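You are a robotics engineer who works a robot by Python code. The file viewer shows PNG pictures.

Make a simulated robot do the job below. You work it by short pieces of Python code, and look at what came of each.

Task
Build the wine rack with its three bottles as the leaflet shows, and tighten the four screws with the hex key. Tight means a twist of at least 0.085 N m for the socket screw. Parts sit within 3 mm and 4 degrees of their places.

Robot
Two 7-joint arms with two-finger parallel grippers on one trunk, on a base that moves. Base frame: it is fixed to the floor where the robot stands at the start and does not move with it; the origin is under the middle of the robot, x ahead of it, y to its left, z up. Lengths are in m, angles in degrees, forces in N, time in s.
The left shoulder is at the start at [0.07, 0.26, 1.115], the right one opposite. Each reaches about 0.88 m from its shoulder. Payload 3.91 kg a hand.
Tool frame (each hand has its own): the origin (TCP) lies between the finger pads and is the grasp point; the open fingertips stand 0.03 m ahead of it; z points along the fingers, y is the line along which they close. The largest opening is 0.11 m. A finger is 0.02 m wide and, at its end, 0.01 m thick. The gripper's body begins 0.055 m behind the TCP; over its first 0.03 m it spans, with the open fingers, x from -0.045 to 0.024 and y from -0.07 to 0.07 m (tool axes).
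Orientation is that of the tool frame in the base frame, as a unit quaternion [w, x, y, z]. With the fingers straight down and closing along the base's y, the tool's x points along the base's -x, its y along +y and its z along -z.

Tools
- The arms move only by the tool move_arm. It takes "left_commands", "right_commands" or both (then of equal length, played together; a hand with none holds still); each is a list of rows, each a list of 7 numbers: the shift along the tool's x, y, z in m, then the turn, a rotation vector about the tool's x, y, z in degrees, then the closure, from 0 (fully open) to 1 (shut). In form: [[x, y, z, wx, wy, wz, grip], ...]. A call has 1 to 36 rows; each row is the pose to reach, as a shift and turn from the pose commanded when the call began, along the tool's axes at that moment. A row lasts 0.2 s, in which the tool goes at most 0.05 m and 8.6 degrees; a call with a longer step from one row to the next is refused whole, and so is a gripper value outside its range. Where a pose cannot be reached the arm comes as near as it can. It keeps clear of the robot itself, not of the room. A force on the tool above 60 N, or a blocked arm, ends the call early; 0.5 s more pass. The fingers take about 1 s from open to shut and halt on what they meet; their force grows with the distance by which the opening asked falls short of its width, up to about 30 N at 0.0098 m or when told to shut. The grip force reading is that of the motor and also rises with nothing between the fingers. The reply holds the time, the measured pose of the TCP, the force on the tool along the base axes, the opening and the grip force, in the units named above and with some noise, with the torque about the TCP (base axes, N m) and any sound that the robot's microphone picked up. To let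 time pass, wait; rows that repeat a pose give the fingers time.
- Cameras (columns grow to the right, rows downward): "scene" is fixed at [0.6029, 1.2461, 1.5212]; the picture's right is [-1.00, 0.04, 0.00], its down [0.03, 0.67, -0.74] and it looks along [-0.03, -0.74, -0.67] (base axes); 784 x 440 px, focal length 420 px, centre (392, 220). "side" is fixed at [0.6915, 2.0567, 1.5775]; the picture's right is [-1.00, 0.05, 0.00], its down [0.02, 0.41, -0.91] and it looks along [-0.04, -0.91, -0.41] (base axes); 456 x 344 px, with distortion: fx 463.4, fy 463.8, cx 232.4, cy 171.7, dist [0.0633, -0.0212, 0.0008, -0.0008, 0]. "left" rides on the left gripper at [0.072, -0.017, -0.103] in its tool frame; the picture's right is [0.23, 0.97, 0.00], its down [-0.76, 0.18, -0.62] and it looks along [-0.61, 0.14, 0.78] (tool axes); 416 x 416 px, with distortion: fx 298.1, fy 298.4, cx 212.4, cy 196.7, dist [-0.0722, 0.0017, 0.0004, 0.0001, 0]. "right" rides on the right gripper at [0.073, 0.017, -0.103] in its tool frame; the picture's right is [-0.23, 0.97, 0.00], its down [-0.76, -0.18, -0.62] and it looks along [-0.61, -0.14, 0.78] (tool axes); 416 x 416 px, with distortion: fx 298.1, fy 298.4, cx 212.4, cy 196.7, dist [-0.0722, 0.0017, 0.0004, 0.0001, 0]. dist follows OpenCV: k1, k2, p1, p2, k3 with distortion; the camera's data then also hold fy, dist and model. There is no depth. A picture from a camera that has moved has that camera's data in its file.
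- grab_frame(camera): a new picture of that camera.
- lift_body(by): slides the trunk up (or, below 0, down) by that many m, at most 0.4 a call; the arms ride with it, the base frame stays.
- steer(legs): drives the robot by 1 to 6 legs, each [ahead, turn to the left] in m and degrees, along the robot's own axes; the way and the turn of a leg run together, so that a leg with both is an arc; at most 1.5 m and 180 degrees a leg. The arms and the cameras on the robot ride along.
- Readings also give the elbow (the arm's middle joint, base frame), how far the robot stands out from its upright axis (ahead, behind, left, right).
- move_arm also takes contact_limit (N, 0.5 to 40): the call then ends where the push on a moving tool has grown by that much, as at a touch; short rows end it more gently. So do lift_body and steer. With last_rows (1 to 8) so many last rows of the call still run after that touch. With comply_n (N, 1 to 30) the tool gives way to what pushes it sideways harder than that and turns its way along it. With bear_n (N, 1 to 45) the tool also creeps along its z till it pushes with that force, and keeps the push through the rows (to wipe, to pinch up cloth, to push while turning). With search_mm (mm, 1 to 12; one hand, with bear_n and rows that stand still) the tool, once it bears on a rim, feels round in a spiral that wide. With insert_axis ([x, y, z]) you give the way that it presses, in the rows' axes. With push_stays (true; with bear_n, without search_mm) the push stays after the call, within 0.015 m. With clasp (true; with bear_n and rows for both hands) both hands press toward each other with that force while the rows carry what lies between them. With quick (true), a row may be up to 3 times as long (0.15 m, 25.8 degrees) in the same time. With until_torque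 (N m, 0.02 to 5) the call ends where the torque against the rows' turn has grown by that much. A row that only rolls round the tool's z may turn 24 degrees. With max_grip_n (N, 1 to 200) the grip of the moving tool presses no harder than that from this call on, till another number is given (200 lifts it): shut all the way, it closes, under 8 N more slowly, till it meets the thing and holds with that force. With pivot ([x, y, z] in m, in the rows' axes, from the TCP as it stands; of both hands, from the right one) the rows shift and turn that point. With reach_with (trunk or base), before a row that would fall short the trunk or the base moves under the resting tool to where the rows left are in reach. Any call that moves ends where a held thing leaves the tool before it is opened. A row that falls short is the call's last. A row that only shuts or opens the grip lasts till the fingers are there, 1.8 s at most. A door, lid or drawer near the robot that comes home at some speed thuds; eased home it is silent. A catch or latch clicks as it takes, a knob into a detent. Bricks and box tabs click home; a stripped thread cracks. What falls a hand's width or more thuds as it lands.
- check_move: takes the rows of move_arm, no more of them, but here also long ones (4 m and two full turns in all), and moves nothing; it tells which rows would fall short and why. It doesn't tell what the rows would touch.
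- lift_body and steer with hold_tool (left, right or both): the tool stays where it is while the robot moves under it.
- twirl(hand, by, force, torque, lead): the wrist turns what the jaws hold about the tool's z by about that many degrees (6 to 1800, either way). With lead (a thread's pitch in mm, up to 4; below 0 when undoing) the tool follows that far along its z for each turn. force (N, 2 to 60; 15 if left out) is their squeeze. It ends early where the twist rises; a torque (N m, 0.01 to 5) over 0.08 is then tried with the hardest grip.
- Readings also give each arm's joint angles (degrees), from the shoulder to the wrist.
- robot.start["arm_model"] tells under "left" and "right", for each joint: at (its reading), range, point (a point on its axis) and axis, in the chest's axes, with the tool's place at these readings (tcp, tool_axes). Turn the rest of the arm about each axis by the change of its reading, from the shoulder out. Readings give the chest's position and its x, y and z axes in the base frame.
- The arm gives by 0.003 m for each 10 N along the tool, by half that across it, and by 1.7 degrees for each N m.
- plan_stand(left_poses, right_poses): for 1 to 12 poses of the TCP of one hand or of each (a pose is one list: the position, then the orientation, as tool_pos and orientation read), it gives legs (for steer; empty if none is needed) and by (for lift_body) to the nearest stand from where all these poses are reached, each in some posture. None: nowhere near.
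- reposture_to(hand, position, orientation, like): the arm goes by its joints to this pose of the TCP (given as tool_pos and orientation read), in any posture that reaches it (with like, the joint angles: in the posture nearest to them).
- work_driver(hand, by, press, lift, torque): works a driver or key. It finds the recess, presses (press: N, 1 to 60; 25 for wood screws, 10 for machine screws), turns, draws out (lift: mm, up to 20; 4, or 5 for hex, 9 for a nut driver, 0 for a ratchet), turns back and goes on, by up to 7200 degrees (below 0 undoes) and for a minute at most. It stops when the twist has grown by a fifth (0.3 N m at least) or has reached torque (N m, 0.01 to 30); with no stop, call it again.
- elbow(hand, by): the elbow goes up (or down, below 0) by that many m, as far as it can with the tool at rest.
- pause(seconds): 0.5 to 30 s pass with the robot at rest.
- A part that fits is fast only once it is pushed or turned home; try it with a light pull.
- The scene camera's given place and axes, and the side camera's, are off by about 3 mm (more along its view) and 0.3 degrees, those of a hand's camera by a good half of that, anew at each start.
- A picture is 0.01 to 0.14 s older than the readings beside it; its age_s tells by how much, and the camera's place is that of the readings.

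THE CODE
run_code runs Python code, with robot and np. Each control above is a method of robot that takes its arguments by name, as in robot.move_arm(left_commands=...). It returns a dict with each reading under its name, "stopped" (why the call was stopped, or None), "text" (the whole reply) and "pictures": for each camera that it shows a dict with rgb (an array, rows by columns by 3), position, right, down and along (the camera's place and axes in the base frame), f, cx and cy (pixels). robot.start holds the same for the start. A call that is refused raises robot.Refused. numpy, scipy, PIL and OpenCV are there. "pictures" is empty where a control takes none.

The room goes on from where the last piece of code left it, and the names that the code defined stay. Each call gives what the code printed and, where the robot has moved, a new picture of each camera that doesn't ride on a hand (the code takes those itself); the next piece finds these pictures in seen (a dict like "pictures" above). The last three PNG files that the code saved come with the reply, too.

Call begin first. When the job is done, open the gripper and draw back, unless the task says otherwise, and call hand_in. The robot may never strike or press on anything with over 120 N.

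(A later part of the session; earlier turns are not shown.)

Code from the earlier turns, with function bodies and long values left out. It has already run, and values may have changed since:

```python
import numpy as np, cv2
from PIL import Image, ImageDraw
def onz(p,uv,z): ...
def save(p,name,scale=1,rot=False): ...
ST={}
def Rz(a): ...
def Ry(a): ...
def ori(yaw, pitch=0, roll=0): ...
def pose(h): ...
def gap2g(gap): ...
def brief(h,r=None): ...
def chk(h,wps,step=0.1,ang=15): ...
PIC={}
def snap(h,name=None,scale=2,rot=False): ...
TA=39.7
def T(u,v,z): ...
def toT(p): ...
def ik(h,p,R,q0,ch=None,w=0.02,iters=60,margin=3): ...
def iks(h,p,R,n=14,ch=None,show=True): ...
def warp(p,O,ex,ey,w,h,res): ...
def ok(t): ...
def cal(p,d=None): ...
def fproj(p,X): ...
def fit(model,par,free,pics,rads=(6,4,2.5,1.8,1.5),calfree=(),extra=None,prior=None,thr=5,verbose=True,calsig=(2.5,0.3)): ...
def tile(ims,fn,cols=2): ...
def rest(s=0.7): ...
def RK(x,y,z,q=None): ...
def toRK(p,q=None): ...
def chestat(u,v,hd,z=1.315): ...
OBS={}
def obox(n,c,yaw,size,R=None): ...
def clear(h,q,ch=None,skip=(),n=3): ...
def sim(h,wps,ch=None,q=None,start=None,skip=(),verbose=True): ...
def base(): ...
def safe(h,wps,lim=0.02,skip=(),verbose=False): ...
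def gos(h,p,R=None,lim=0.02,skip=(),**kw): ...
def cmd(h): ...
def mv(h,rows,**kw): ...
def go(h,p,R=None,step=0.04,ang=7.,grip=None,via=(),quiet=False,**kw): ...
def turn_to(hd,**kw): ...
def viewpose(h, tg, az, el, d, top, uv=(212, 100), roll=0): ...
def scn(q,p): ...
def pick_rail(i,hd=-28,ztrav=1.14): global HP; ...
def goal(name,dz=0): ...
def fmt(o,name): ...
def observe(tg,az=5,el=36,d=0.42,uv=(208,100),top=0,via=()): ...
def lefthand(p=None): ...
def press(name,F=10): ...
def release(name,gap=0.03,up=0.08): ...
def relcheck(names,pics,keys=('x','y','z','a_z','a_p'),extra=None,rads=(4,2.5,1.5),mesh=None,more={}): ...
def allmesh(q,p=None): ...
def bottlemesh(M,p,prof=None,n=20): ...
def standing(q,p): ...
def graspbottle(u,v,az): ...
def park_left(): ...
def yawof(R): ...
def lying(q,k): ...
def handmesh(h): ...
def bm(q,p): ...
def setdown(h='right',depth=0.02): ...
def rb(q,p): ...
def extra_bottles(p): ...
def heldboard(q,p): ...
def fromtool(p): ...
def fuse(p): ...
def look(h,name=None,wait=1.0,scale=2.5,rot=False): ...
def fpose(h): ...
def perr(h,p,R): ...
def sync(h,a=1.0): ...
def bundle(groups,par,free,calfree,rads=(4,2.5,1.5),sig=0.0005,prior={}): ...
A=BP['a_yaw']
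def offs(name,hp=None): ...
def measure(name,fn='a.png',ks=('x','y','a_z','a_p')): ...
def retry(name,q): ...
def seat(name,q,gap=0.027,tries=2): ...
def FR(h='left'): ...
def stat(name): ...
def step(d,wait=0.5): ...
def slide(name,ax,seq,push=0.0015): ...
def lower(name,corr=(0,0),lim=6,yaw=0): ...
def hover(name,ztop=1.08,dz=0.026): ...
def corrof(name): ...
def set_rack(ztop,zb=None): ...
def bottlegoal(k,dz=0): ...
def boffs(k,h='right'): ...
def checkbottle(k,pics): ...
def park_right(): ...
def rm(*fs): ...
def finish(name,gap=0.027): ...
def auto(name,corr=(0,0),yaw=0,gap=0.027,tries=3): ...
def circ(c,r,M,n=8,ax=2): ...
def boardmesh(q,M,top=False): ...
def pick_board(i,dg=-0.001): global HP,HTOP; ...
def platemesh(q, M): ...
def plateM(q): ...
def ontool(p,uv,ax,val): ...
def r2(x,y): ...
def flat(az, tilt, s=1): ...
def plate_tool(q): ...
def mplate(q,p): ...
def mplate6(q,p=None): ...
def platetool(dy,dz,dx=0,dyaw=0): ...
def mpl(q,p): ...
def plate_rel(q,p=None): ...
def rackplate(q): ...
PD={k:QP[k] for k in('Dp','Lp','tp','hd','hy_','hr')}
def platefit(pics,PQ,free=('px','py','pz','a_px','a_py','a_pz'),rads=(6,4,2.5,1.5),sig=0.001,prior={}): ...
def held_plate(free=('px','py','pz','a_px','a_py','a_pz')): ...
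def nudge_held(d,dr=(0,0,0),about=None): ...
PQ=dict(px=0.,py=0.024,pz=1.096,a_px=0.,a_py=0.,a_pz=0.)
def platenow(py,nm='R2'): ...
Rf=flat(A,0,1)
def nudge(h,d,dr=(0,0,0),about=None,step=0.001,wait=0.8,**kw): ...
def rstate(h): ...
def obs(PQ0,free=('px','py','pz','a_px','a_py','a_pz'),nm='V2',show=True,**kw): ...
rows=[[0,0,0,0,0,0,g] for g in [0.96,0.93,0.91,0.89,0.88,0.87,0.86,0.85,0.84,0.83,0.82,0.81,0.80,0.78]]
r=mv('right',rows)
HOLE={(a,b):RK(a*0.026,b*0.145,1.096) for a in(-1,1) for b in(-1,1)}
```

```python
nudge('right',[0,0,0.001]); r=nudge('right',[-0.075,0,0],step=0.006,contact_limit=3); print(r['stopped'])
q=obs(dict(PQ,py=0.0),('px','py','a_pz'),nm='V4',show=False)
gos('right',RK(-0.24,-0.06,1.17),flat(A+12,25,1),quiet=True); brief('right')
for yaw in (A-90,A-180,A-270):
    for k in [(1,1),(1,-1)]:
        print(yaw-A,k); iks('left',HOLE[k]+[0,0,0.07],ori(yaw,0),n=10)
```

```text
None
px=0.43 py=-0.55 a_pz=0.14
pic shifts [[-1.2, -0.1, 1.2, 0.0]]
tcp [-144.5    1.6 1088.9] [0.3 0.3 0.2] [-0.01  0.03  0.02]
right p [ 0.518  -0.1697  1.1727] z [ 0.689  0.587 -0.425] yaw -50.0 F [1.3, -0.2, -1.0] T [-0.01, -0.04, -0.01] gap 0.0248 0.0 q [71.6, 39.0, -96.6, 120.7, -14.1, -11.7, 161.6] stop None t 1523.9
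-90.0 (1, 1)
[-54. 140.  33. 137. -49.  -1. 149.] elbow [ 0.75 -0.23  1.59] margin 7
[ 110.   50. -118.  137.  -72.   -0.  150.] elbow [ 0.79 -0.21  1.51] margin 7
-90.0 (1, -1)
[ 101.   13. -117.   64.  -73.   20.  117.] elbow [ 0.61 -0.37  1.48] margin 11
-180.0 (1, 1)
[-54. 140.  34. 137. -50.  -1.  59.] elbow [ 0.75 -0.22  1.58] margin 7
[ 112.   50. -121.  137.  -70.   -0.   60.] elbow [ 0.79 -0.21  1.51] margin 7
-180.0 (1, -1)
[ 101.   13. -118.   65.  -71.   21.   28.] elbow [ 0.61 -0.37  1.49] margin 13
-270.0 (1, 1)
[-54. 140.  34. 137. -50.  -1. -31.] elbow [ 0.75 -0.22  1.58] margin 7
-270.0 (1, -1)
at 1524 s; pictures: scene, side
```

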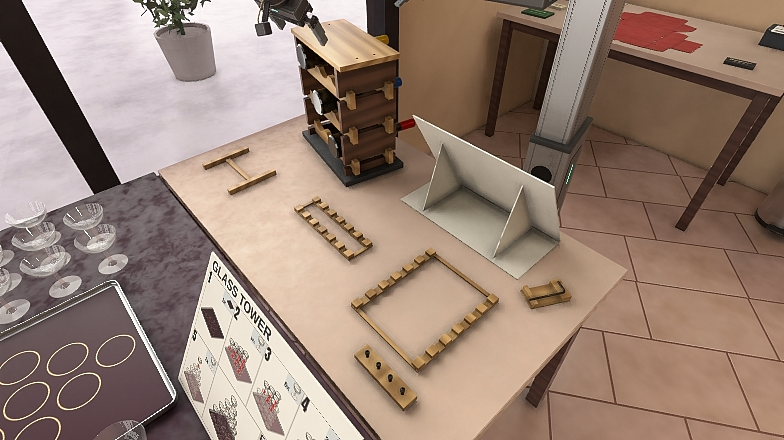

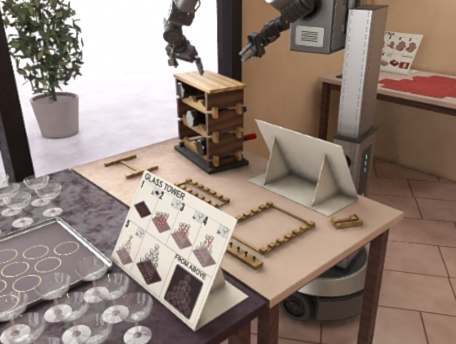

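```python
for h in('left','right'): print(h,[j['range'] for j in robot.start['arm_model'][h]['joints']] if 'joints' in robot.start['arm_model'][h] else robot.start['arm_model'][h].keys())
b=base()
import io,contextlib
def best(h,p,R,ch,n=8):
    with contextlib.redirect_stdout(io.StringIO()):
        s=iks(h,p,R,n=n,ch=ch,show=False)
    return s
s=best('left',HOLE[(1,-1)]+[0,0,0.07],ori(A-180,0),chestat(b[0],b[1],-60,1.425)); print(s)
```

```text
left dict_keys(['at', 'range', 'point', 'axis', 'slides', 'tcp', 'tool_axes'])
right dict_keys(['at', 'range', 'point', 'axis', 'slides', 'tcp', 'tool_axes'])
[]
at 1524 s; pictures: none, as the robot has not moved
```

```python
for h in('left','right'): print(h,np.round(robot.start['arm_model'][h]['range']).tolist())
RNG={h:np.array(robot.start['arm_model'][h]['range'],float) for h in('left','right')}
def tab(h,stands,pts,yaw,seed):
    for u,v,hd,z in stands:
        ch=chestat(u,v,hd,z); out=[]
        for p in pts:
            q,e,_,m=ik(h,p,ori(yaw,0),np.array(seed,float),ch,iters=80)
            out.append(f"{'ok ' if np.max(np.abs(e))<0.002 else 'NO '}m{m:3.0f} {np.round(q).astype(int).tolist()}")
        print((u,v,hd,z)); [print('    ',o) for o in out]
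pts=[HOLE[(1,1)]+[0,0,0.04],HOLE[(-1,1)]+[0,0,0.12],HOLE[(1,-1)]+[0,0,0.04],HOLE[(-1,-1)]+[0,0,0.12]]
tab('left',[(0.198,-0.019,-77,1.425),(0.198,-0.019,-65,1.425),(0.198,-0.019,-55,1.425),(0.19,0.06,-77,1.425),(0.19,0.06,-85,1.425)],pts,A-180,[100,40,-115,100,-70,10,45])
tab('right',[(0.198,-0.019,-22,1.425),(0.198,-0.019,-40,1.425),(0.198,-0.019,-55,1.425)],pts,A+90,[100,40,-115,100,-70,10,45])
```

```text
left [[-66.0, 170.0], [-23.0, 147.0], [-147.0, 147.0], [2.0, 144.0], [-84.0, 84.0], [-115.0, 115.0], [-172.0, 172.0]]
right [[-66.0, 170.0], [-23.0, 147.0], [-147.0, 147.0], [2.0, 144.0], [-84.0, 84.0], [-115.0, 115.0], [-172.0, 172.0]]
(0.198, -0.019, -77, 1.425)
     ok m  8 [105, 50, -118, 136, -72, -5, 59]
     NO m  3 [120, 42, -117, 141, -69, 8, 76]
     ok m 14 [99, 14, -118, 65, -70, 18, 28]
     ok m 15 [110, 10, -121, 74, -69, 26, 39]
(0.198, -0.019, -65, 1.425)
     ok m 16 [104, 34, -116, 124, -68, -1, 52]
     ok m 11 [116, 28, -114, 133, -66, 10, 66]
     ok m 11 [96, -12, -132, 36, -66, 38, 18]
     ok m 11 [107, -12, -127, 49, -69, 39, 27]
(0.198, -0.019, -55, 1.425)
     ok m 18 [103, 21, -116, 114, -66, 3, 45]
     ok m 19 [115, 16, -113, 122, -65, 13, 58]
     NO m  3 [95, -20, -144, 23, -28, 67, 47]
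     NO m  3 [107, -20, -144, 36, -45, 61, 39]
(0.19, 0.06, -77, 1.425)
     ok m 13 [104, 45, -117, 119, -71, 1, 48]
     ok m 14 [117, 39, -117, 128, -70, 11, 62]
     NO m  3 [94, -6, -144, 26, -54, 56, 25]
     ok m  4 [105, -7, -143, 37, -63, 51, 26]
(0.19, 0.06, -85, 1.425)
     ok m 10 [105, 57, -117, 127, -74, -2, 51]
     ok m  8 [120, 50, -118, 136, -73, 9, 67]
     ok m 12 [96, 13, -123, 41, -72, 27, 15]
     ok m 12 [107, 12, -126, 55, -72, 32, 27]
(0.198, -0.019, -22, 1.425)
     ok m 18 [103, 16, -115, 109, -66, 5, 81]
     ok m 19 [115, 18, -113, 124, -65, 12, 93]
     ok m 12 [102, 49, -117, 94, -72, 7, 33]
     ok m  7 [119, 55, -123, 108, -77, 13, 39]
(0.198, -0.019, -40, 1.425)
     ok m 16 [101, -7, -113, 87, -66, 13, 65]
     ok m 21 [114, -2, -111, 104, -63, 18, 77]
     ok m 14 [99, 18, -118, 69, -70, 17, 23]
     ok m 14 [112, 25, -120, 88, -70, 20, 32]
(0.198, -0.019, -55, 1.425)
     NO m  3 [98, -20, -110, 64, -72, 16, 48]
     ok m  4 [114, -19, -109, 87, -64, 24, 63]
     ok m  9 [96, -14, -136, 35, -63, 41, 13]
     ok m 15 [108, 0, -122, 63, -69, 30, 19]
at 1524 s; pictures: none, as the robot has not moved
```

```python
gos('left',T(0.86,-0.28,1.15),flat(TA-110,45,1),quiet=True); brief('left')
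gos('left',T(0.90,-0.33,0.98),flat(TA-95,45,1),quiet=True); brief('left')
```

```text
left p [0.8443 0.3327 1.1481] z [ 0.236 -0.668 -0.706] yaw -160.6 F [0.2, 0.3, -0.6] T [0.03, -0.01, 0.01] gap 0.1102 0.1 q [-31.6, 118.2, -43.0, 101.4, 35.0, 19.5, -1.7] stop None t 1526.1
left p [0.9027 0.3194 0.9763] z [ 0.397 -0.584 -0.708] yaw -145.7 F [-1.1, -1.8, 0.3] T [-0.01, 0.0, 0.01] gap 0.1102 0.0 q [-2.4, 69.9, -22.8, 77.1, -23.6, 10.6, -32.7] stop None t 1528.4
at 1528 s; pictures: scene, side
```

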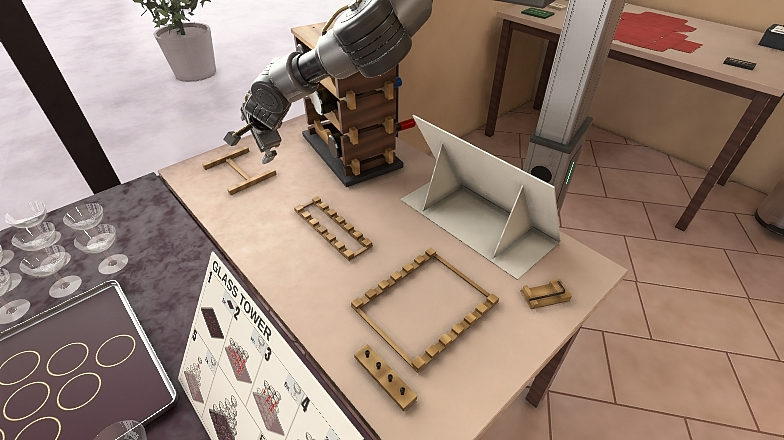

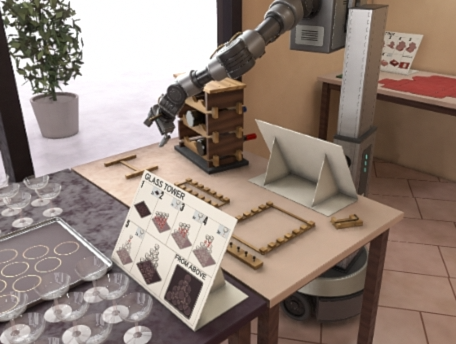

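```python
gos('left',T(0.86,-0.35,0.98),ori(TA-180,0),quiet=True); brief('left')
gos('left',T(0.80,-0.40,1.17),ori(TA-180,0),via=[(T(0.84,-0.40,1.12),ori(TA-180,0))],quiet=True); brief('left')
print(toT(ST['left_elbow']) if 'left_elbow' in ST else [k for k in ST])
```

```text
left p [0.8866 0.278  0.9814] z [-0.003  0.001 -1.   ] yaw -140.5 F [-0.4, 0.3, -0.2] T [0.01, -0.01, 0.05] gap 0.1102 0.1 q [46.4, 56.8, -49.2, 62.8, -81.5, -20.5, -17.1] stop None t 1530.3
left p [0.8708 0.2038 1.1684] z [-0.003  0.001 -1.   ] yaw -140.4 F [0.2, 0.2, 1.4] T [-0.04, 0.02, -0.02] gap 0.1102 0.1 q [97.8, 59.6, -102.3, 86.8, -84.8, 4.4, 13.8] stop None t 1532.2
[ 0.8196 -0.1656  1.4547]
at 1532 s; pictures: scene, side
```

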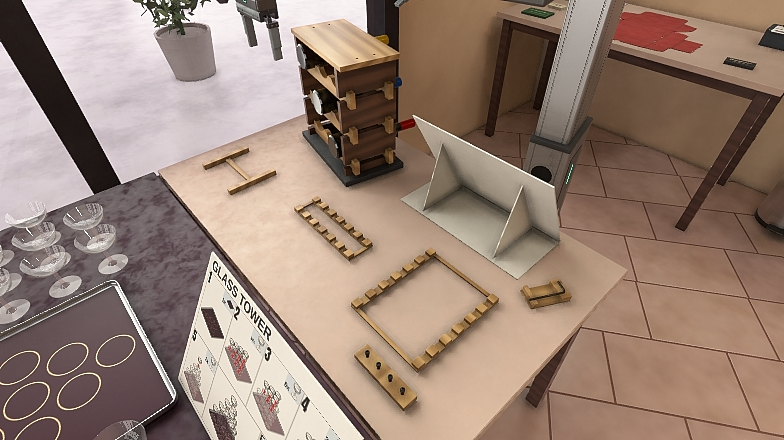

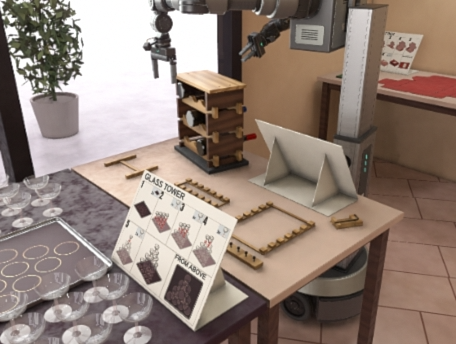

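```python
gos('right',RK(-0.32,-0.15,1.2),ori(A+50,0)@Ry(0),quiet=True); brief('right')
park_right(); turn_to(-66); print(base()); 
def lookdown(k,nm,az=-180,d=0.165,uv=(212,70)):
    po,Ro=viewpose('left',HOLE[k],A+az,90,d,0,uv=uv)
    gos('left',po,Ro,quiet=True,lim=0.008,via=[(np.r_[po[:2],max(po[2],1.17)],Ro)],step=0.03)
    p=look('left',nm,scale=0); print(nm,toRK(p['tool'][0]).round(3),np.round(ST['left_joint angles']),clear('left',ST['left_joint angles'],n=1), toRK(cal(p)['position']).round(4))
    return p
def holecrop(p,k,half=0.008,res=0.00004,gam=0.45,z=1.096):
    im=np.array(warp(cal(p),np.r_[HOLE[k][:2],z],Rz(A)@np.array([0,-1.,0]),Rz(A)@np.array([1.,0,0]),2*half,2*half,res)).astype(float)/255
    return Image.fromarray((im**gam*255).astype('uint8'))
ims=[]
for i,k in enumerate([(1,1),(-1,1)]):
    p=lookdown(k,'D%d'%i); ims.append(holecrop(p,k))
tile(ims,'a.png'); save(p,'b.png',2)
```

```text
right p [ 0.4908 -0.2837  1.2003] z [-0.001  0.004 -1.   ] yaw 78.6 F [0.1, 0.4, 0.2] T [0.0, -0.02, 0.01] gap 0.0248 0.1 q [117.1, 11.0, -126.6, 105.6, -53.5, 18.0, 65.8] stop None t 1537.3
base [  0.195  -0.014 -66.1  ] None
(np.float64(0.19533406670775008), np.float64(-0.014261920747649613), -66.1)
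D0 [-0.019  0.146  1.141] [ 109.   13. -126.  134.  -70.  -10.   66.] [(0.084, 'plate', 'body')] [0.027  0.1466 1.2615]
D1 [-0.071  0.144  1.141] [ 109.    4. -124.  136.  -70.   -8.   78.] [(0.089, 'plate', 'body')] [-0.0257  0.1449  1.2618]
at 1551 s; pictures: scene, side, a.png, b.png
```

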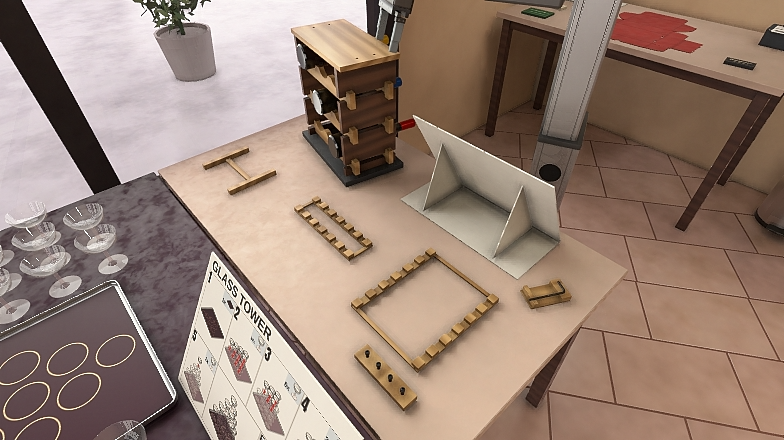

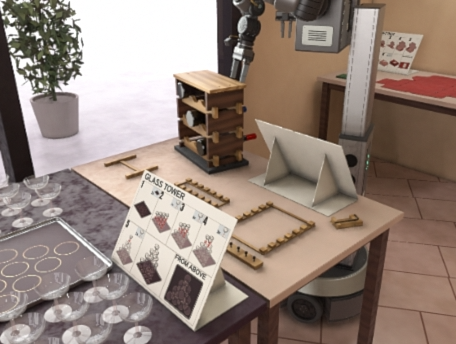

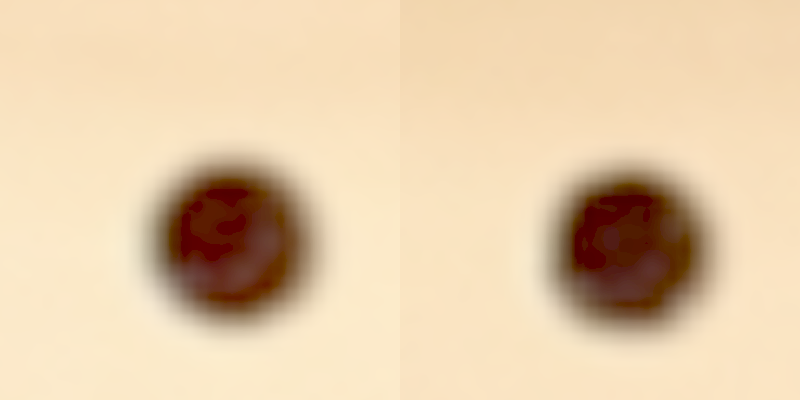

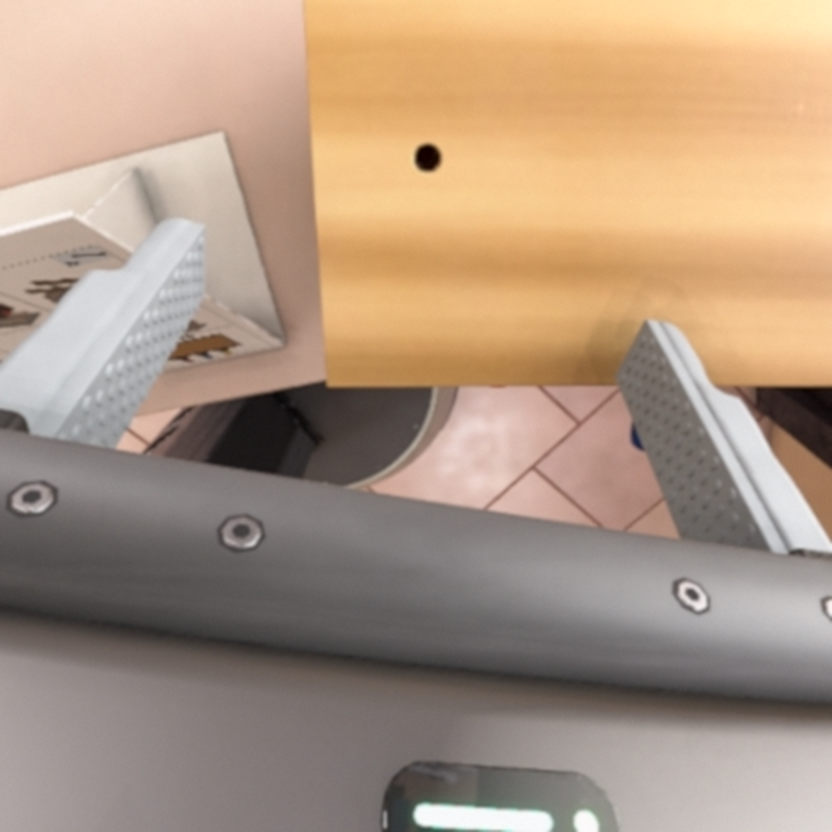

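```python
def avgframe(h,n=12):
    p=look(h,wait=0.5); acc=p['rgb'].astype(float)
    for i in range(n-1): acc+=snap(h)['rgb']
    p['rgbf']=acc/n; return p
def holefit(p,k):
    # centre of the dark disc in the picture
    u0=np.array(fproj(p,HOLE[k][None]))[0]; g=p['rgbf'][...,0]
    x0,y0=int(round(u0[0])),int(round(u0[1])); w=g[y0-16:y0+17,x0-16:x0+17]; bg=np.median(w)
    m=np.clip((bg*0.7-w)/(bg*0.4),0,1); yy,xx=np.mgrid[-16:17,-16:17]
    return np.array([x0+(m*xx).sum()/m.sum(),y0+(m*yy).sum()/m.sum()])
def holeview(p,k,half=0.0045,res=0.00002,vmax=70):
    uv=holefit(p,k); c=onz(cal(p),uv,1.096); pp=dict(cal(p)); pp['rgb']=p['rgbf'].astype('f')
    ex=Rz(A)@np.array([0,-1.,0]);ey=Rz(A)@np.array([1.,0,0]); n=int(2*half/res); xs=(np.arange(n)+.5)*res-half
    G=c+xs[None,:,None]*ex-xs[:,None,None]*ey; U=np.array(fproj(p,G.reshape(-1,3))).reshape(n,n,2).astype('f')
    im=cv2.remap(pp['rgb'],U[...,0],U[...,1],cv2.INTER_CUBIC)
    print(k,'hole at',(toRK(c)*1000).round(1),'cam off',((toRK(pp['position'])-toRK(c))*1000).round(1))
    return Image.fromarray(np.clip(im/vmax*255,0,255).astype('uint8'))
ims=[]
for i,k in enumerate([(-1,1),(1,1),(1,-1),(-1,-1)]):
    try:
        lookdown(k,'D%d'%i,d=0.155,uv=(212,60)); p=avgframe('left'); PIC['D%d'%i]=p; ims.append(holeview(p,k))
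    except RuntimeError as e: print(k,e)
tile(ims,'a.png',4)
```

```text
D0 [-0.072  0.145  1.133] [ 107.    5. -123.  136.  -70.  -10.   76.] [(0.083, 'plate', 'body')] [-0.0223  0.1463  1.2523]
(-1, 1) hole at [ -27.6  144.  1096. ] cam off [  5.3   2.4 156.4]
D1 [-0.021  0.145  1.131] [ 108.   14. -126.  133.  -69.  -11.   65.] [(0.078, 'plate', 'body')] [0.028  0.1464 1.2503]
(1, 1) hole at [  24.6  144.8 1096. ] cam off [  3.4   1.6 154.3]
D2 [-0.021 -0.146  1.132] [  98.  -16. -131.   50.  -68.   22.   19.] [(0.078, 'plate', 'body')] [ 0.028  -0.1448  1.2515]
(1, -1) hole at [  23.8 -146.2 1096. ] cam off [  4.1   1.3 155.5]
D3 [-0.075 -0.145  1.132] [  99.  -19. -128.   52.  -70.   20.   24.] [(0.082, 'plate', 'body')] [-0.0257 -0.144   1.2509]
(-1, -1) hole at [ -28.5 -145.7 1096. ] cam off [  2.7   1.7 155. ]
at 1565 s; pictures: scene, side, a.png
```

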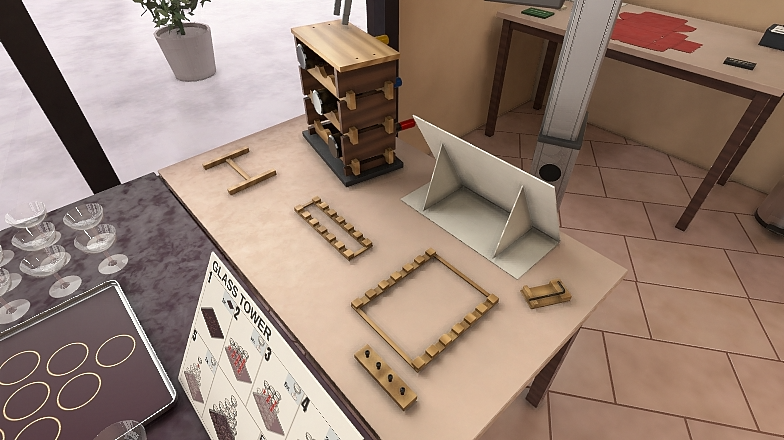

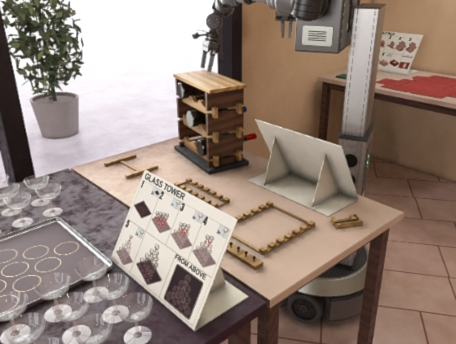

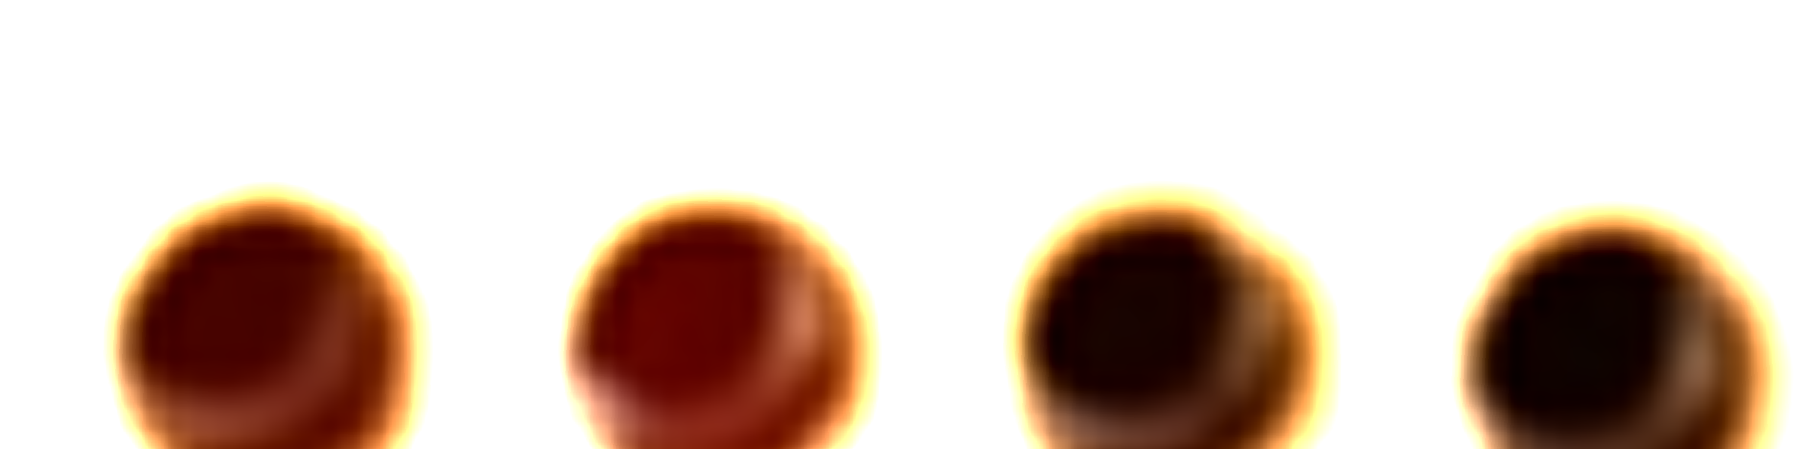

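```python
def holeim(p,k,half=0.0045,res=0.00003):
    uv=holefit(cal(p)|{'rgbf':p['rgbf']},k); pp=cal(p); c=onz(pp,uv,1.096)
    ex=Rz(A)@np.array([0,-1.,0]);ey=Rz(A)@np.array([1.,0,0]); n=int(2*half/res); xs=(np.arange(n)+.5)*res-half
    G=c+xs[None,:,None]*ex-xs[:,None,None]*ey; U=np.array(fproj(pp,G.reshape(-1,3))).reshape(n,n,2).astype('f')
    return cv2.remap(p['rgbf'].astype('f'),U[...,0],U[...,1],cv2.INTER_CUBIC),xs,c,toRK(pp['position'])-toRK(c)
def showholes(lst,fn='a.png'):
    top=[];bot=[]
    for nm,k in lst:
        im,xs,c,off=holeim(PIC[nm],k); print(k,(toRK(c)*1000).round(1),(off*1000).round(1))
        top.append(Image.fromarray(np.clip(im/70*255,0,255).astype('uint8')))
        b=im[...,2]; bot.append(Image.fromarray(np.clip(b/25*255,0,255).astype('uint8')).convert('RGB'))
    from PIL import ImageDraw
    for i in top+bot:
        d=ImageDraw.Draw(i); n=i.size[0]; d.line([(n/2-8,n/2),(n/2+8,n/2)],fill=(0,255,0)); d.line([(n/2,n/2-8),(n/2,n/2+8)],fill=(0,255,0))
    tile(top+bot,fn,len(lst))
HL=[('D0',(-1,1)),('D1',(1,1)),('D2',(1,-1)),('D3',(-1,-1))]
showholes(HL)
ims=[]
for n in ['H0','H1','H2','H3','H4']:
    if n in PIC:
        pp=cal(PIC[n])
        for k in HOLE:
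            c=np.r_[HOLE[k][:2],1.082]; u=np.array(fproj(pp,c[None]))[0]; dist=np.linalg.norm(c-pp['position'])
            if 20<u[0]<396 and 15<u[1]<200 and dist<0.27 and len(ims)<6:
                ims.append(warp(pp,c,Rz(A)@np.array([0,-1.,0]),Rz(A)@np.array([1.,0,0]),0.02,0.02,0.00007)); print(n,k,round(dist,3))
if ims: tile(ims,'b.png',6)
```

```text
(-1, 1) [ -27.6  144.  1096. ] [  5.3   2.4 156.4]
(1, 1) [  24.6  144.8 1096. ] [  3.4   1.6 154.3]
(1, -1) [  23.7 -146.2 1096. ] [  4.2   1.3 155.5]
(-1, -1) [ -28.9 -145.7 1096. ] [  3.1   1.7 155. ]
H1 (-1, -1) 0.25
H1 (1, -1) 0.238
H2 (-1, -1) 0.244
H2 (1, -1) 0.243
H3 (-1, 1) 0.242
H3 (1, 1) 0.244
at 1565 s; pictures: a.png, b.png
```

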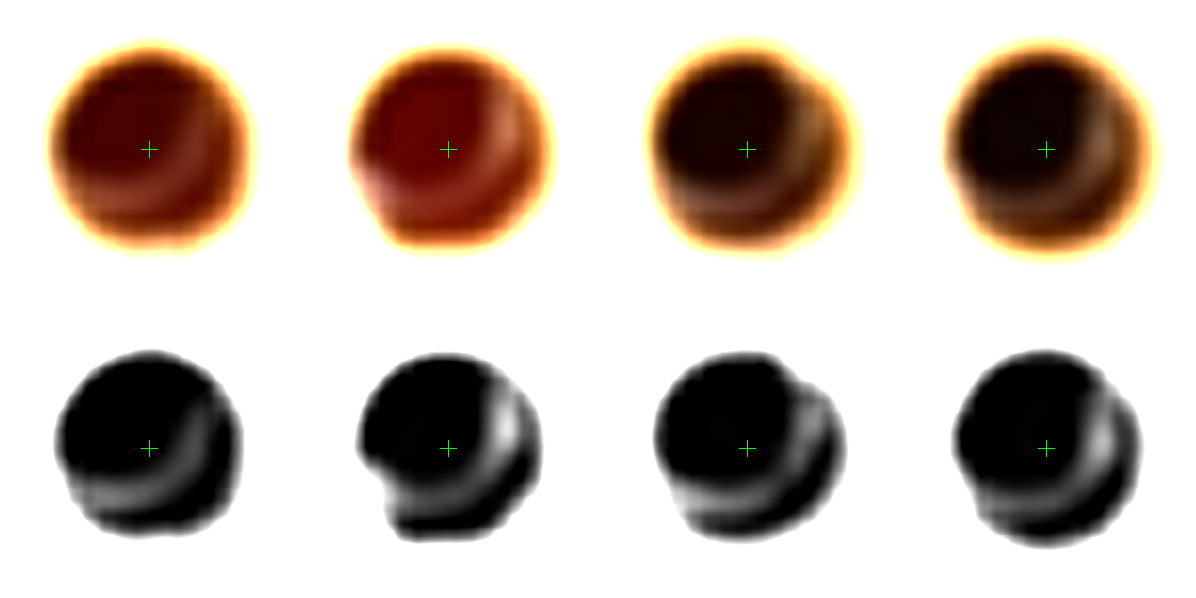

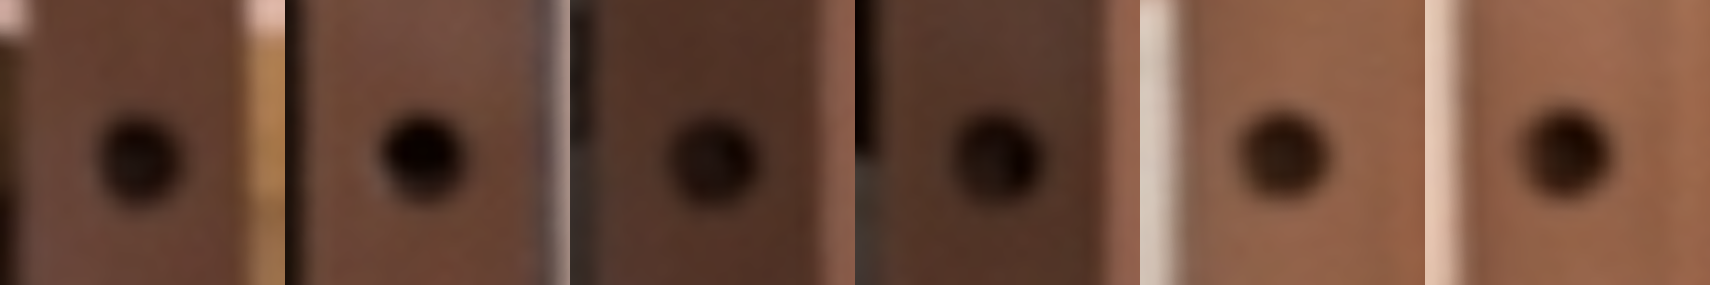

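```python
from scipy.optimize import least_squares
def ringfit(lst,Rfix=None):
    data=[]
    for nm,k in lst:
        im,xs,c,off=holeim(PIC[nm],k,res=0.0001); X,Y=np.meshgrid(-xs*1000,-xs*1000,indexing='ij')  # X: rack x (up), Y: rack y (left)
        m=np.hypot(X,Y)<2.15; data.append((X[m],Y[m],im[m][:,1:].mean(1),off))
    def res(v):
        R=Rfix or v[0]; s=v[1]; out=[]
        for i,(X,Y,I,off) in enumerate(data):
            cx,cy=v[2+2*i:4+2*i]; r=np.hypot(X-cx,Y-cy); an=np.arctan2(Y-cy,X-cx); g=np.exp(-(r-R)**2/2/s**2)
            B=np.c_[np.ones_like(r),g,g*np.cos(2*an),g*np.sin(2*an),g*np.cos(an)*0,np.exp((np.hypot(X,Y)-2.15)/0.3)]
            out.append(B@np.linalg.lstsq(B,I,rcond=None)[0]-I)
        return np.concatenate(out)
    s=least_squares(res,[2.6,0.35]+[1,1]*len(lst)); print('R',Rfix or s.x[0].round(2),'s',s.x[1].round(2),'rms',np.sqrt(np.mean(s.fun**2)).round(2))
    O=[]
    for i,(nm,k) in enumerate(lst):
        off=data[i][3]*1000; f=(off[2]+14)/off[2]; o=s.x[2+2*i:4+2*i]*f-off[:2]*14/off[2]; O.append(o); print(k,o.round(2))
    return np.array(O)
O=ringfit(HL); O=ringfit(HL,2.75)
```

```text
R 2.94 s 0.43 rms 0.97
(-1, 1) [1.1  1.07]
(1, 1) [1.21 0.98]
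(1, -1) [0.96 0.95]
(-1, -1) [0.96 0.98]
R 2.75 s 0.41 rms 1.01
(-1, 1) [0.91 0.94]
(1, 1) [1.02 0.83]
(1, -1) [0.78 0.8 ]
(-1, -1) [0.8  0.83]
at 1565 s; pictures: none, as the robot has not moved
```

```python
p=lookdown((1,1),'D4',d=0.165,uv=(212,45))
sim('right',[(RK(-0.24,-0.06,1.17),flat(A+12,25,1)),(RK(-0.15,0,1.089),Rf),(RK(-0.07,0,1.089),Rf)],skip=('plate',))
gos('right',RK(-0.15,0.0,1.089),Rf,via=[(RK(-0.26,-0.10,1.18),flat(A+20,40,1))],quiet=True,grip=gap2g(0.036),step=0.025); rest(); brief('right')
sync('right')
r=go('right',RK(-0.07,0.0,1.0888),Rf,step=0.004,quiet=True,contact_limit=3); print(r['stopped']); rest(); brief('right')
e,er=perr('right',RK(-0.07,0.0,1.0888),Rf); print(Rz(A).T@e,Rz(A).T@er)
p=avgframe('left',8); PIC['G0']=p; save(p,'a.png',2)
```

```text
D4 [-0.028  0.145  1.144] [ 108.   16. -122.  134.  -70.   -8.   64.] [(0.09, 'plate', 'body')] [0.0255 0.1469 1.2615]
  -> [ 0.291 -0.461  1.17 ] [ 66.  53. -96. 129.  -9. -17. 158.] elb [-0.18 -0.51  1.33] marg 7 err 0.0 (0.137, 'laid2', 'body')
  -> [ 0.391 -0.419  1.089] [ 33.  31. -89. 109.  28.  -8. 124.] elb [-0.09 -0.42  1.15] marg 17 err 0.0 (0.031, 'laid2', 'body')
  -> [ 0.47  -0.434  1.089] [ 35.  20. -85.  97.  23.  -8. 127.] elb [-0.02 -0.42  1.13] marg 39 err 0.0 (0.017, 'laid2', 'body')
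right p [ 0.5707 -0.0728  1.0892] z [ 0.874  0.486 -0.004] yaw -48.9 F [1.1, 0.1, 0.2] T [-0.02, 0.02, -0.05] gap 0.0356 0.0 q [41.0, 30.3, -102.1, 108.2, 37.8, -9.3, 128.0] stop None t 1575.3
None
right p [ 0.6367 -0.0319  1.0908] z [0.878 0.479 0.003] yaw 59.3 F [0.2, -0.1, -0.4] T [-0.02, 0.0, 0.01] gap 0.0356 0.0 q [43.2, 19.8, -99.0, 97.0, 34.6, -11.0, 132.2] stop None t 1580.6
[ 0.4197 -2.4617 -1.2188] [0.2715 0.139  0.1071]
at 1581 s; pictures: scene, side, a.png
```

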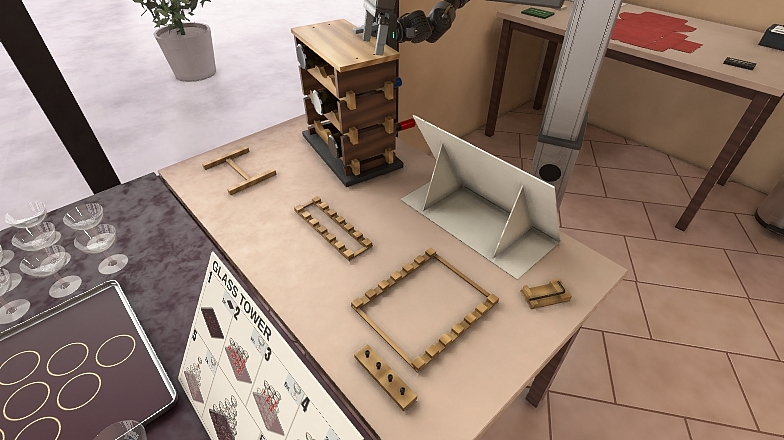

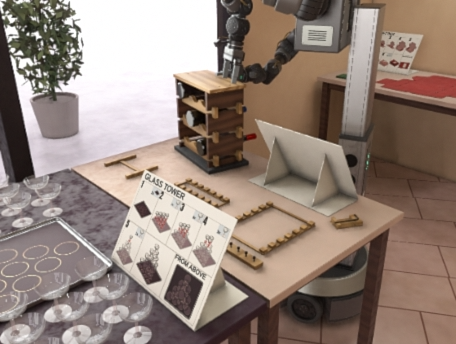

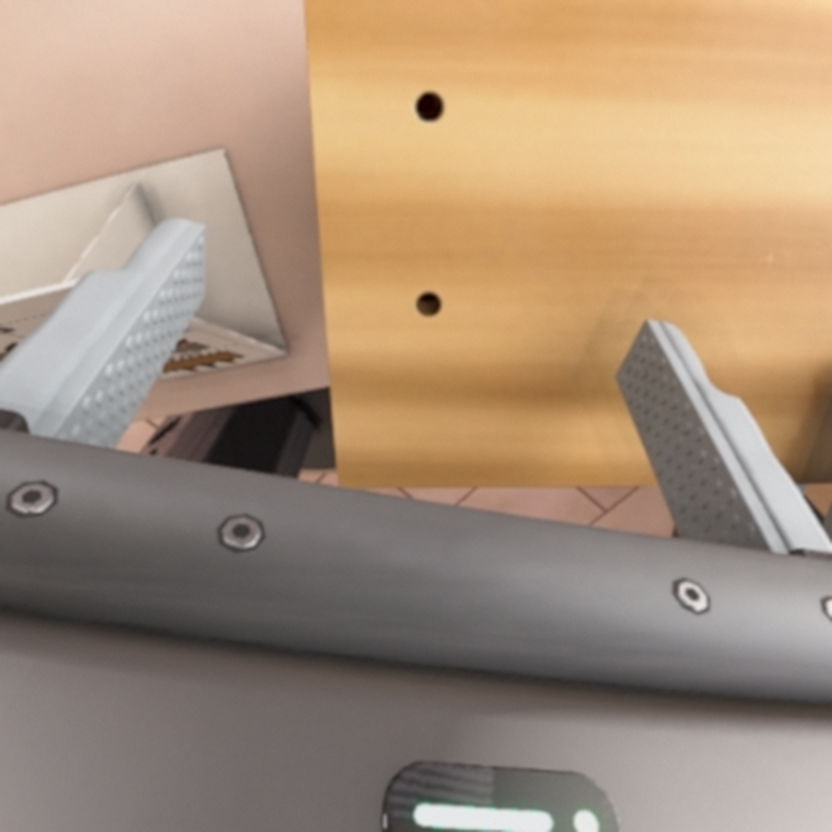

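```python
def gauge_raw(ref,rgb,q0=None,free=('px','py','a_pz')):
    p=dict(ref); p['rgb']=np.clip(rgb,0,255).round().astype('uint8')
    q=q0 or dict(PD,**dict(PQ,px=-0.002,py=-0.001,pz=1.096),); q=dict(q,hr=0.003)
    return fit(plate_rel,q,list(free),[p],rads=(5,3,2,1.5),verbose=False)
G0=gauge_raw(PIC['G0'],PIC['G0']['rgbf']); print({k:round(float(G0[k]),5) for k in('px','py','a_pz')})
def holes_px(rgb,ref):
    pp=cal(ref); return np.array([toRK(onz(pp,holefit(pp|{'rgbf':rgb},k),1.096))[:2] for k in[(1,1),(-1,1)]])*1000
H0_=holes_px(PIC['G0']['rgbf'],PIC['G0'])
def gauge(n=3):
    p=avgframe('left',n); q=gauge_raw(PIC['G0'],p['rgbf'],G0); PIC['Gn']=p
    d=np.array([(q['px']-G0['px'])*1000,(q['py']-G0['py'])*1000,q['a_pz']-G0['a_pz']])
    # background shift in px
    a=PIC['G0']['rgbf'][70:190,100:150].mean(2).astype('f'); b=p['rgbf'][70:190,100:150].mean(2).astype('f')
    W=np.eye(2,3,dtype='f'); 
    try: cv2.findTransformECC(a,b,W,cv2.MOTION_TRANSLATION,(3,50,1e-5),None,1)
    except Exception: pass
    F=Rz(A).T@ST['right_contact_force']; Tq=Rz(A).T@ST['right_ft_torque']
    print('plate d',d.round(2),'holes',(holes_px(p['rgbf'],PIC['G0'])-H0_).round(2).tolist(),'bg px',W[:,2].round(2),'F',F.round(1),'T',Tq.round(2)); return d
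gauge()
nudge('right',[0,-0.002,-0.0012],(0.2,0.1,0)); nudge('right',[0.0005,0.0005,0])
e,er=perr('right',RK(-0.07,0.0,1.0888),Rf); print(Rz(A).T@e,Rz(A).T@er)
gauge()
def pinch():
    r=mv('right',[[0,0,0,0,0,0,g] for g in [0.8,0.83,0.85,0.86,0.87,0.88,0.89,0.91,0.93,0.96,1,1,1]]); rest()
def unpinch():
    r=mv('right',[[0,0,0,0,0,0,g] for g in [0.96,0.93,0.91,0.89,0.88,0.87,0.86,0.85,0.84,0.83,0.82,0.81,0.80,0.78]]); rest()
pinch(); gauge()
```

```text
{'px': -0.0023, 'py': -0.00036, 'a_pz': -0.06104}
plate d [ 0.    0.01 -0.  ] holes [[0.01, 0.01], [0.0, 0.02]] bg px [-0.01 -0.  ] F [-0.2  0.7 -1.1] T [0.   0.02 0.  ]
[ 0.3023 -0.8104  1.2166] [-0.1194  0.3577  0.1163]
plate d [0.02 0.   0.  ] holes [[0.02, 0.01], [0.02, 0.01]] bg px [-0.01 -0.01] F [-0.1 -0.2  0.2] T [-0.01 -0.   -0.03]
plate d [ 0.08 -0.02  0.01] holes [[0.0, -0.01], [0.06, 0.01]] bg px [-0.02 -0.05] F [0.  0.7 0.5] T [-0.02  0.05  0.  ]
at 1590 s; pictures: scene, side
```

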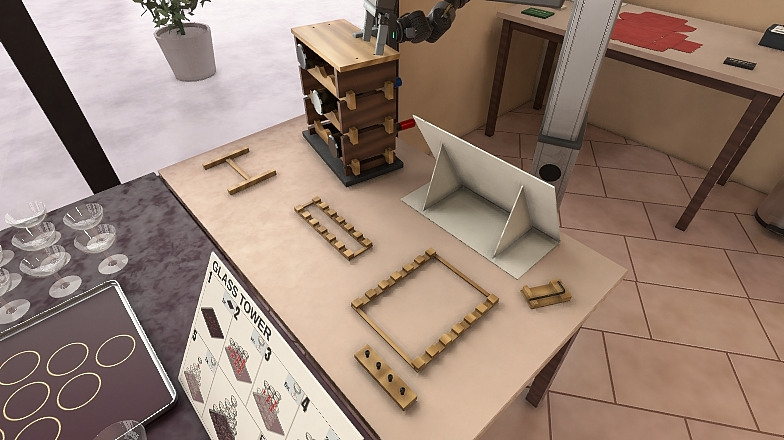

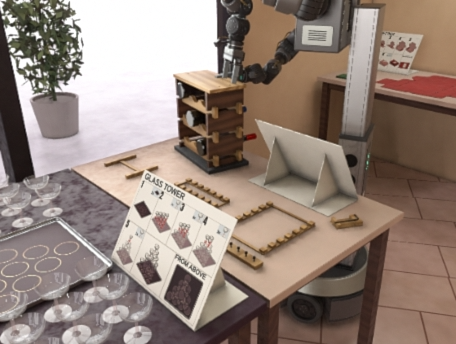

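```python
GOAL=np.array([0.9,0.9,-0.02])
nudge('right',[0,0,0.0035],(0,-0.4,0),wait=1.5); gauge()
nudge('right',[0.0009,0.0009,0],step=0.0005); gauge()
def lower_plate():
    for i in range(8):
        nudge('right',[0,0,-0.0008],wait=0.5); F=Rz(A).T@ST['right_contact_force']
        if F[2]>-2.5: break
    print('steps',i+1)
nudge('right',[0,0,-0.001],(0,0.4,0)); gauge()
lower_plate(); d=gauge()
```

```text
plate d [-2.63  2.29 -0.05] holes [[-0.03, 1.57], [-1.15, 1.54]] bg px [-0.12  0.19] F [-0.7  0.5 -6.9] T [0.01 0.41 0.04]
plate d [-1.64  2.33 -0.07] holes [[0.59, 1.86], [-0.24, 1.82]] bg px [-0.1   0.22] F [ 0.6  0.8 -7. ] T [0.02 0.4  0.01]
plate d [-0.31  1.2  -0.13] holes [[0.96, 1.0], [0.56, 1.03]] bg px [-0.1   0.13] F [-0.4  0.7 -4.7] T [-0.1   0.29 -0.04]
steps 4
plate d [ 1.28  1.09 -0.07] holes [[1.35, 1.03], [1.3, 1.07]] bg px [ 0.04 -0.01] F [-1.3  0.6  0.1] T [-0.    0.1   0.02]
at 1601 s; pictures: scene, side
```

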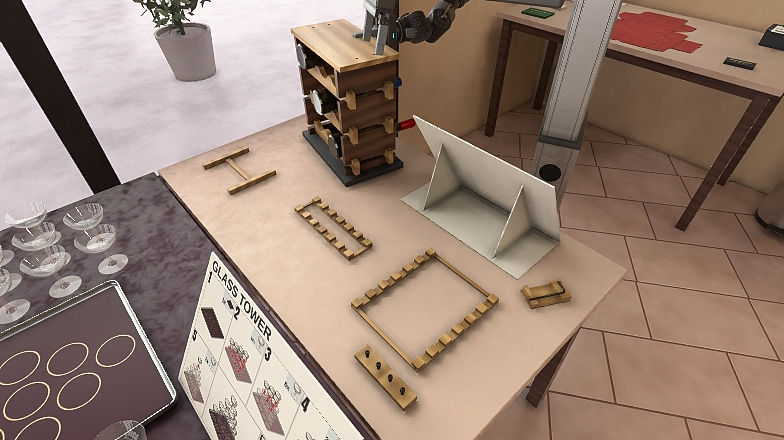

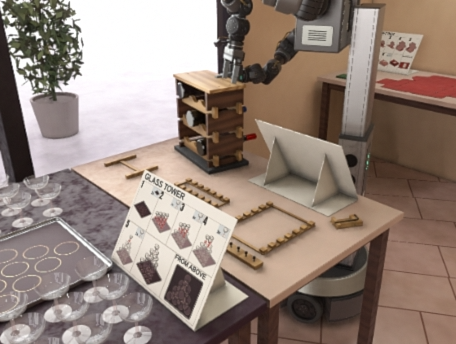

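```python
unpinch(); d=gauge(12)
showholes([('G0',(1,1)),('Gn',(1,1))])
```

```text
plate d [ 1.3   1.2  -0.07] holes [[1.27, 1.18], [1.26, 1.17]] bg px [0. 0.] F [ 0.2  0.4 -0.2] T [-0.02  0.02 -0.01]
(1, 1) [  24.5  144.5 1096. ] [  1.2   2.2 165.4]
(1, 1) [  25.2  145.5 1096. ] [ -0.1   1.1 165.6]
at 1606 s; pictures: scene, side, a.png
```

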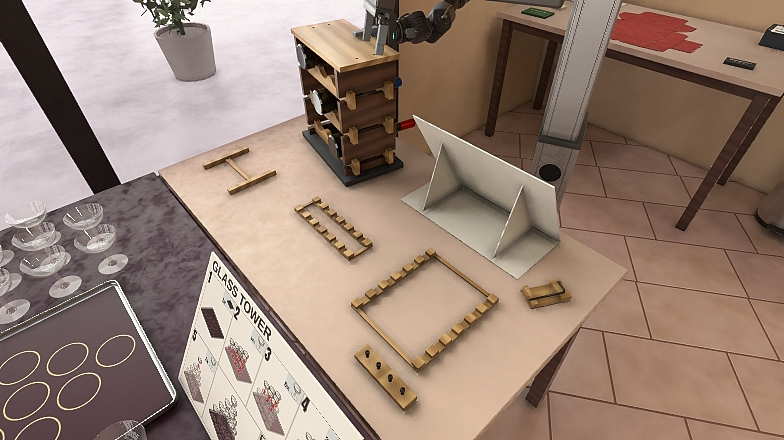

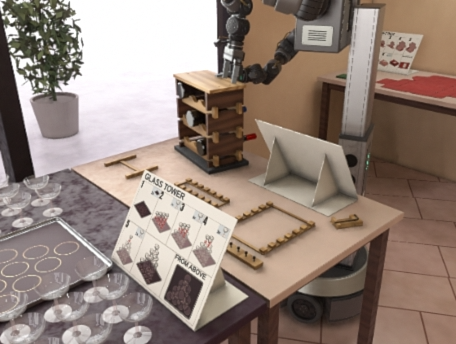

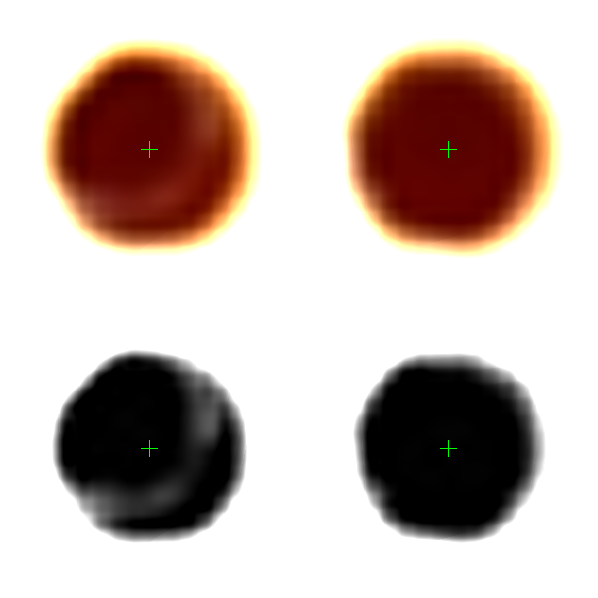

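```python
r=nudge('right',[-0.075,0,0.0005],step=0.006,contact_limit=3); print(r['stopped']); gauge()
gos('right',RK(-0.32,-0.15,1.2),ori(A+50,0),via=[(RK(-0.26,-0.10,1.18),flat(A+20,40,1))],quiet=True); park_right(); brief('right')
for i,k in enumerate([(-1,1),(1,1),(1,-1),(-1,-1)]):
    HOLE[k]=RK(k[0]*0.026-0.0008,k[1]*0.145+0.0003,1.096)
    po=lookdown(k,'D%d'%i,d=0.155,uv=(212,60)); p=avgframe('left'); PIC['D%d'%i]=p
showholes(HL)
```

```text
None
plate d [ 1.29  1.21 -0.07] holes [[1.31, 1.21], [1.32, 1.2]] bg px [-0.03 -0.08] F [-0.5  0.2  0.5] T [-0.03  0.01  0.04]
right p [ 0.2835 -0.4394  1.2307] z [-0.001  0.004 -1.   ] yaw 68.7 F [0.6, -0.9, -0.4] T [0.03, 0.0, 0.01] gap 0.0246 0.1 q [136.4, 70.1, -133.2, 133.0, -81.0, 11.4, 53.2] stop None t 1619.2
D0 [-0.075  0.144  1.132] [ 106.    6. -122.  135.  -71.   -9.   76.] [(0.082, 'plate', 'body')] [-0.0254  0.1451  1.2511]
D1 [-0.023  0.144  1.132] [ 107.   15. -125.  133.  -70.  -11.   65.] [(0.078, 'plate', 'body')] [0.0268 0.1455 1.2511]
D2 [-0.023 -0.148  1.133] [  98.  -16. -131.   49.  -68.   22.   19.] [(0.079, 'plate', 'body')] [ 0.0262 -0.1461  1.2519]
D3 [-0.074 -0.145  1.134] [  98.  -19. -128.   51.  -71.   20.   24.] [(0.084, 'plate', 'body')] [-0.0251 -0.1437  1.2535]
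(-1, 1) [ -26.8  145.7 1096. ] [  1.1  -0.7 155.2]
(1, 1) [  24.6  145.1 1096. ] [  2.    0.5 155.1]
(1, -1) [  25.2 -145.5 1096. ] [  0.8  -0.6 155.9]
(-1, -1) [ -27.9 -143.5 1096. ] [  2.7  -0.1 157.6]
at 1633 s; pictures: scene, side, a.png
```

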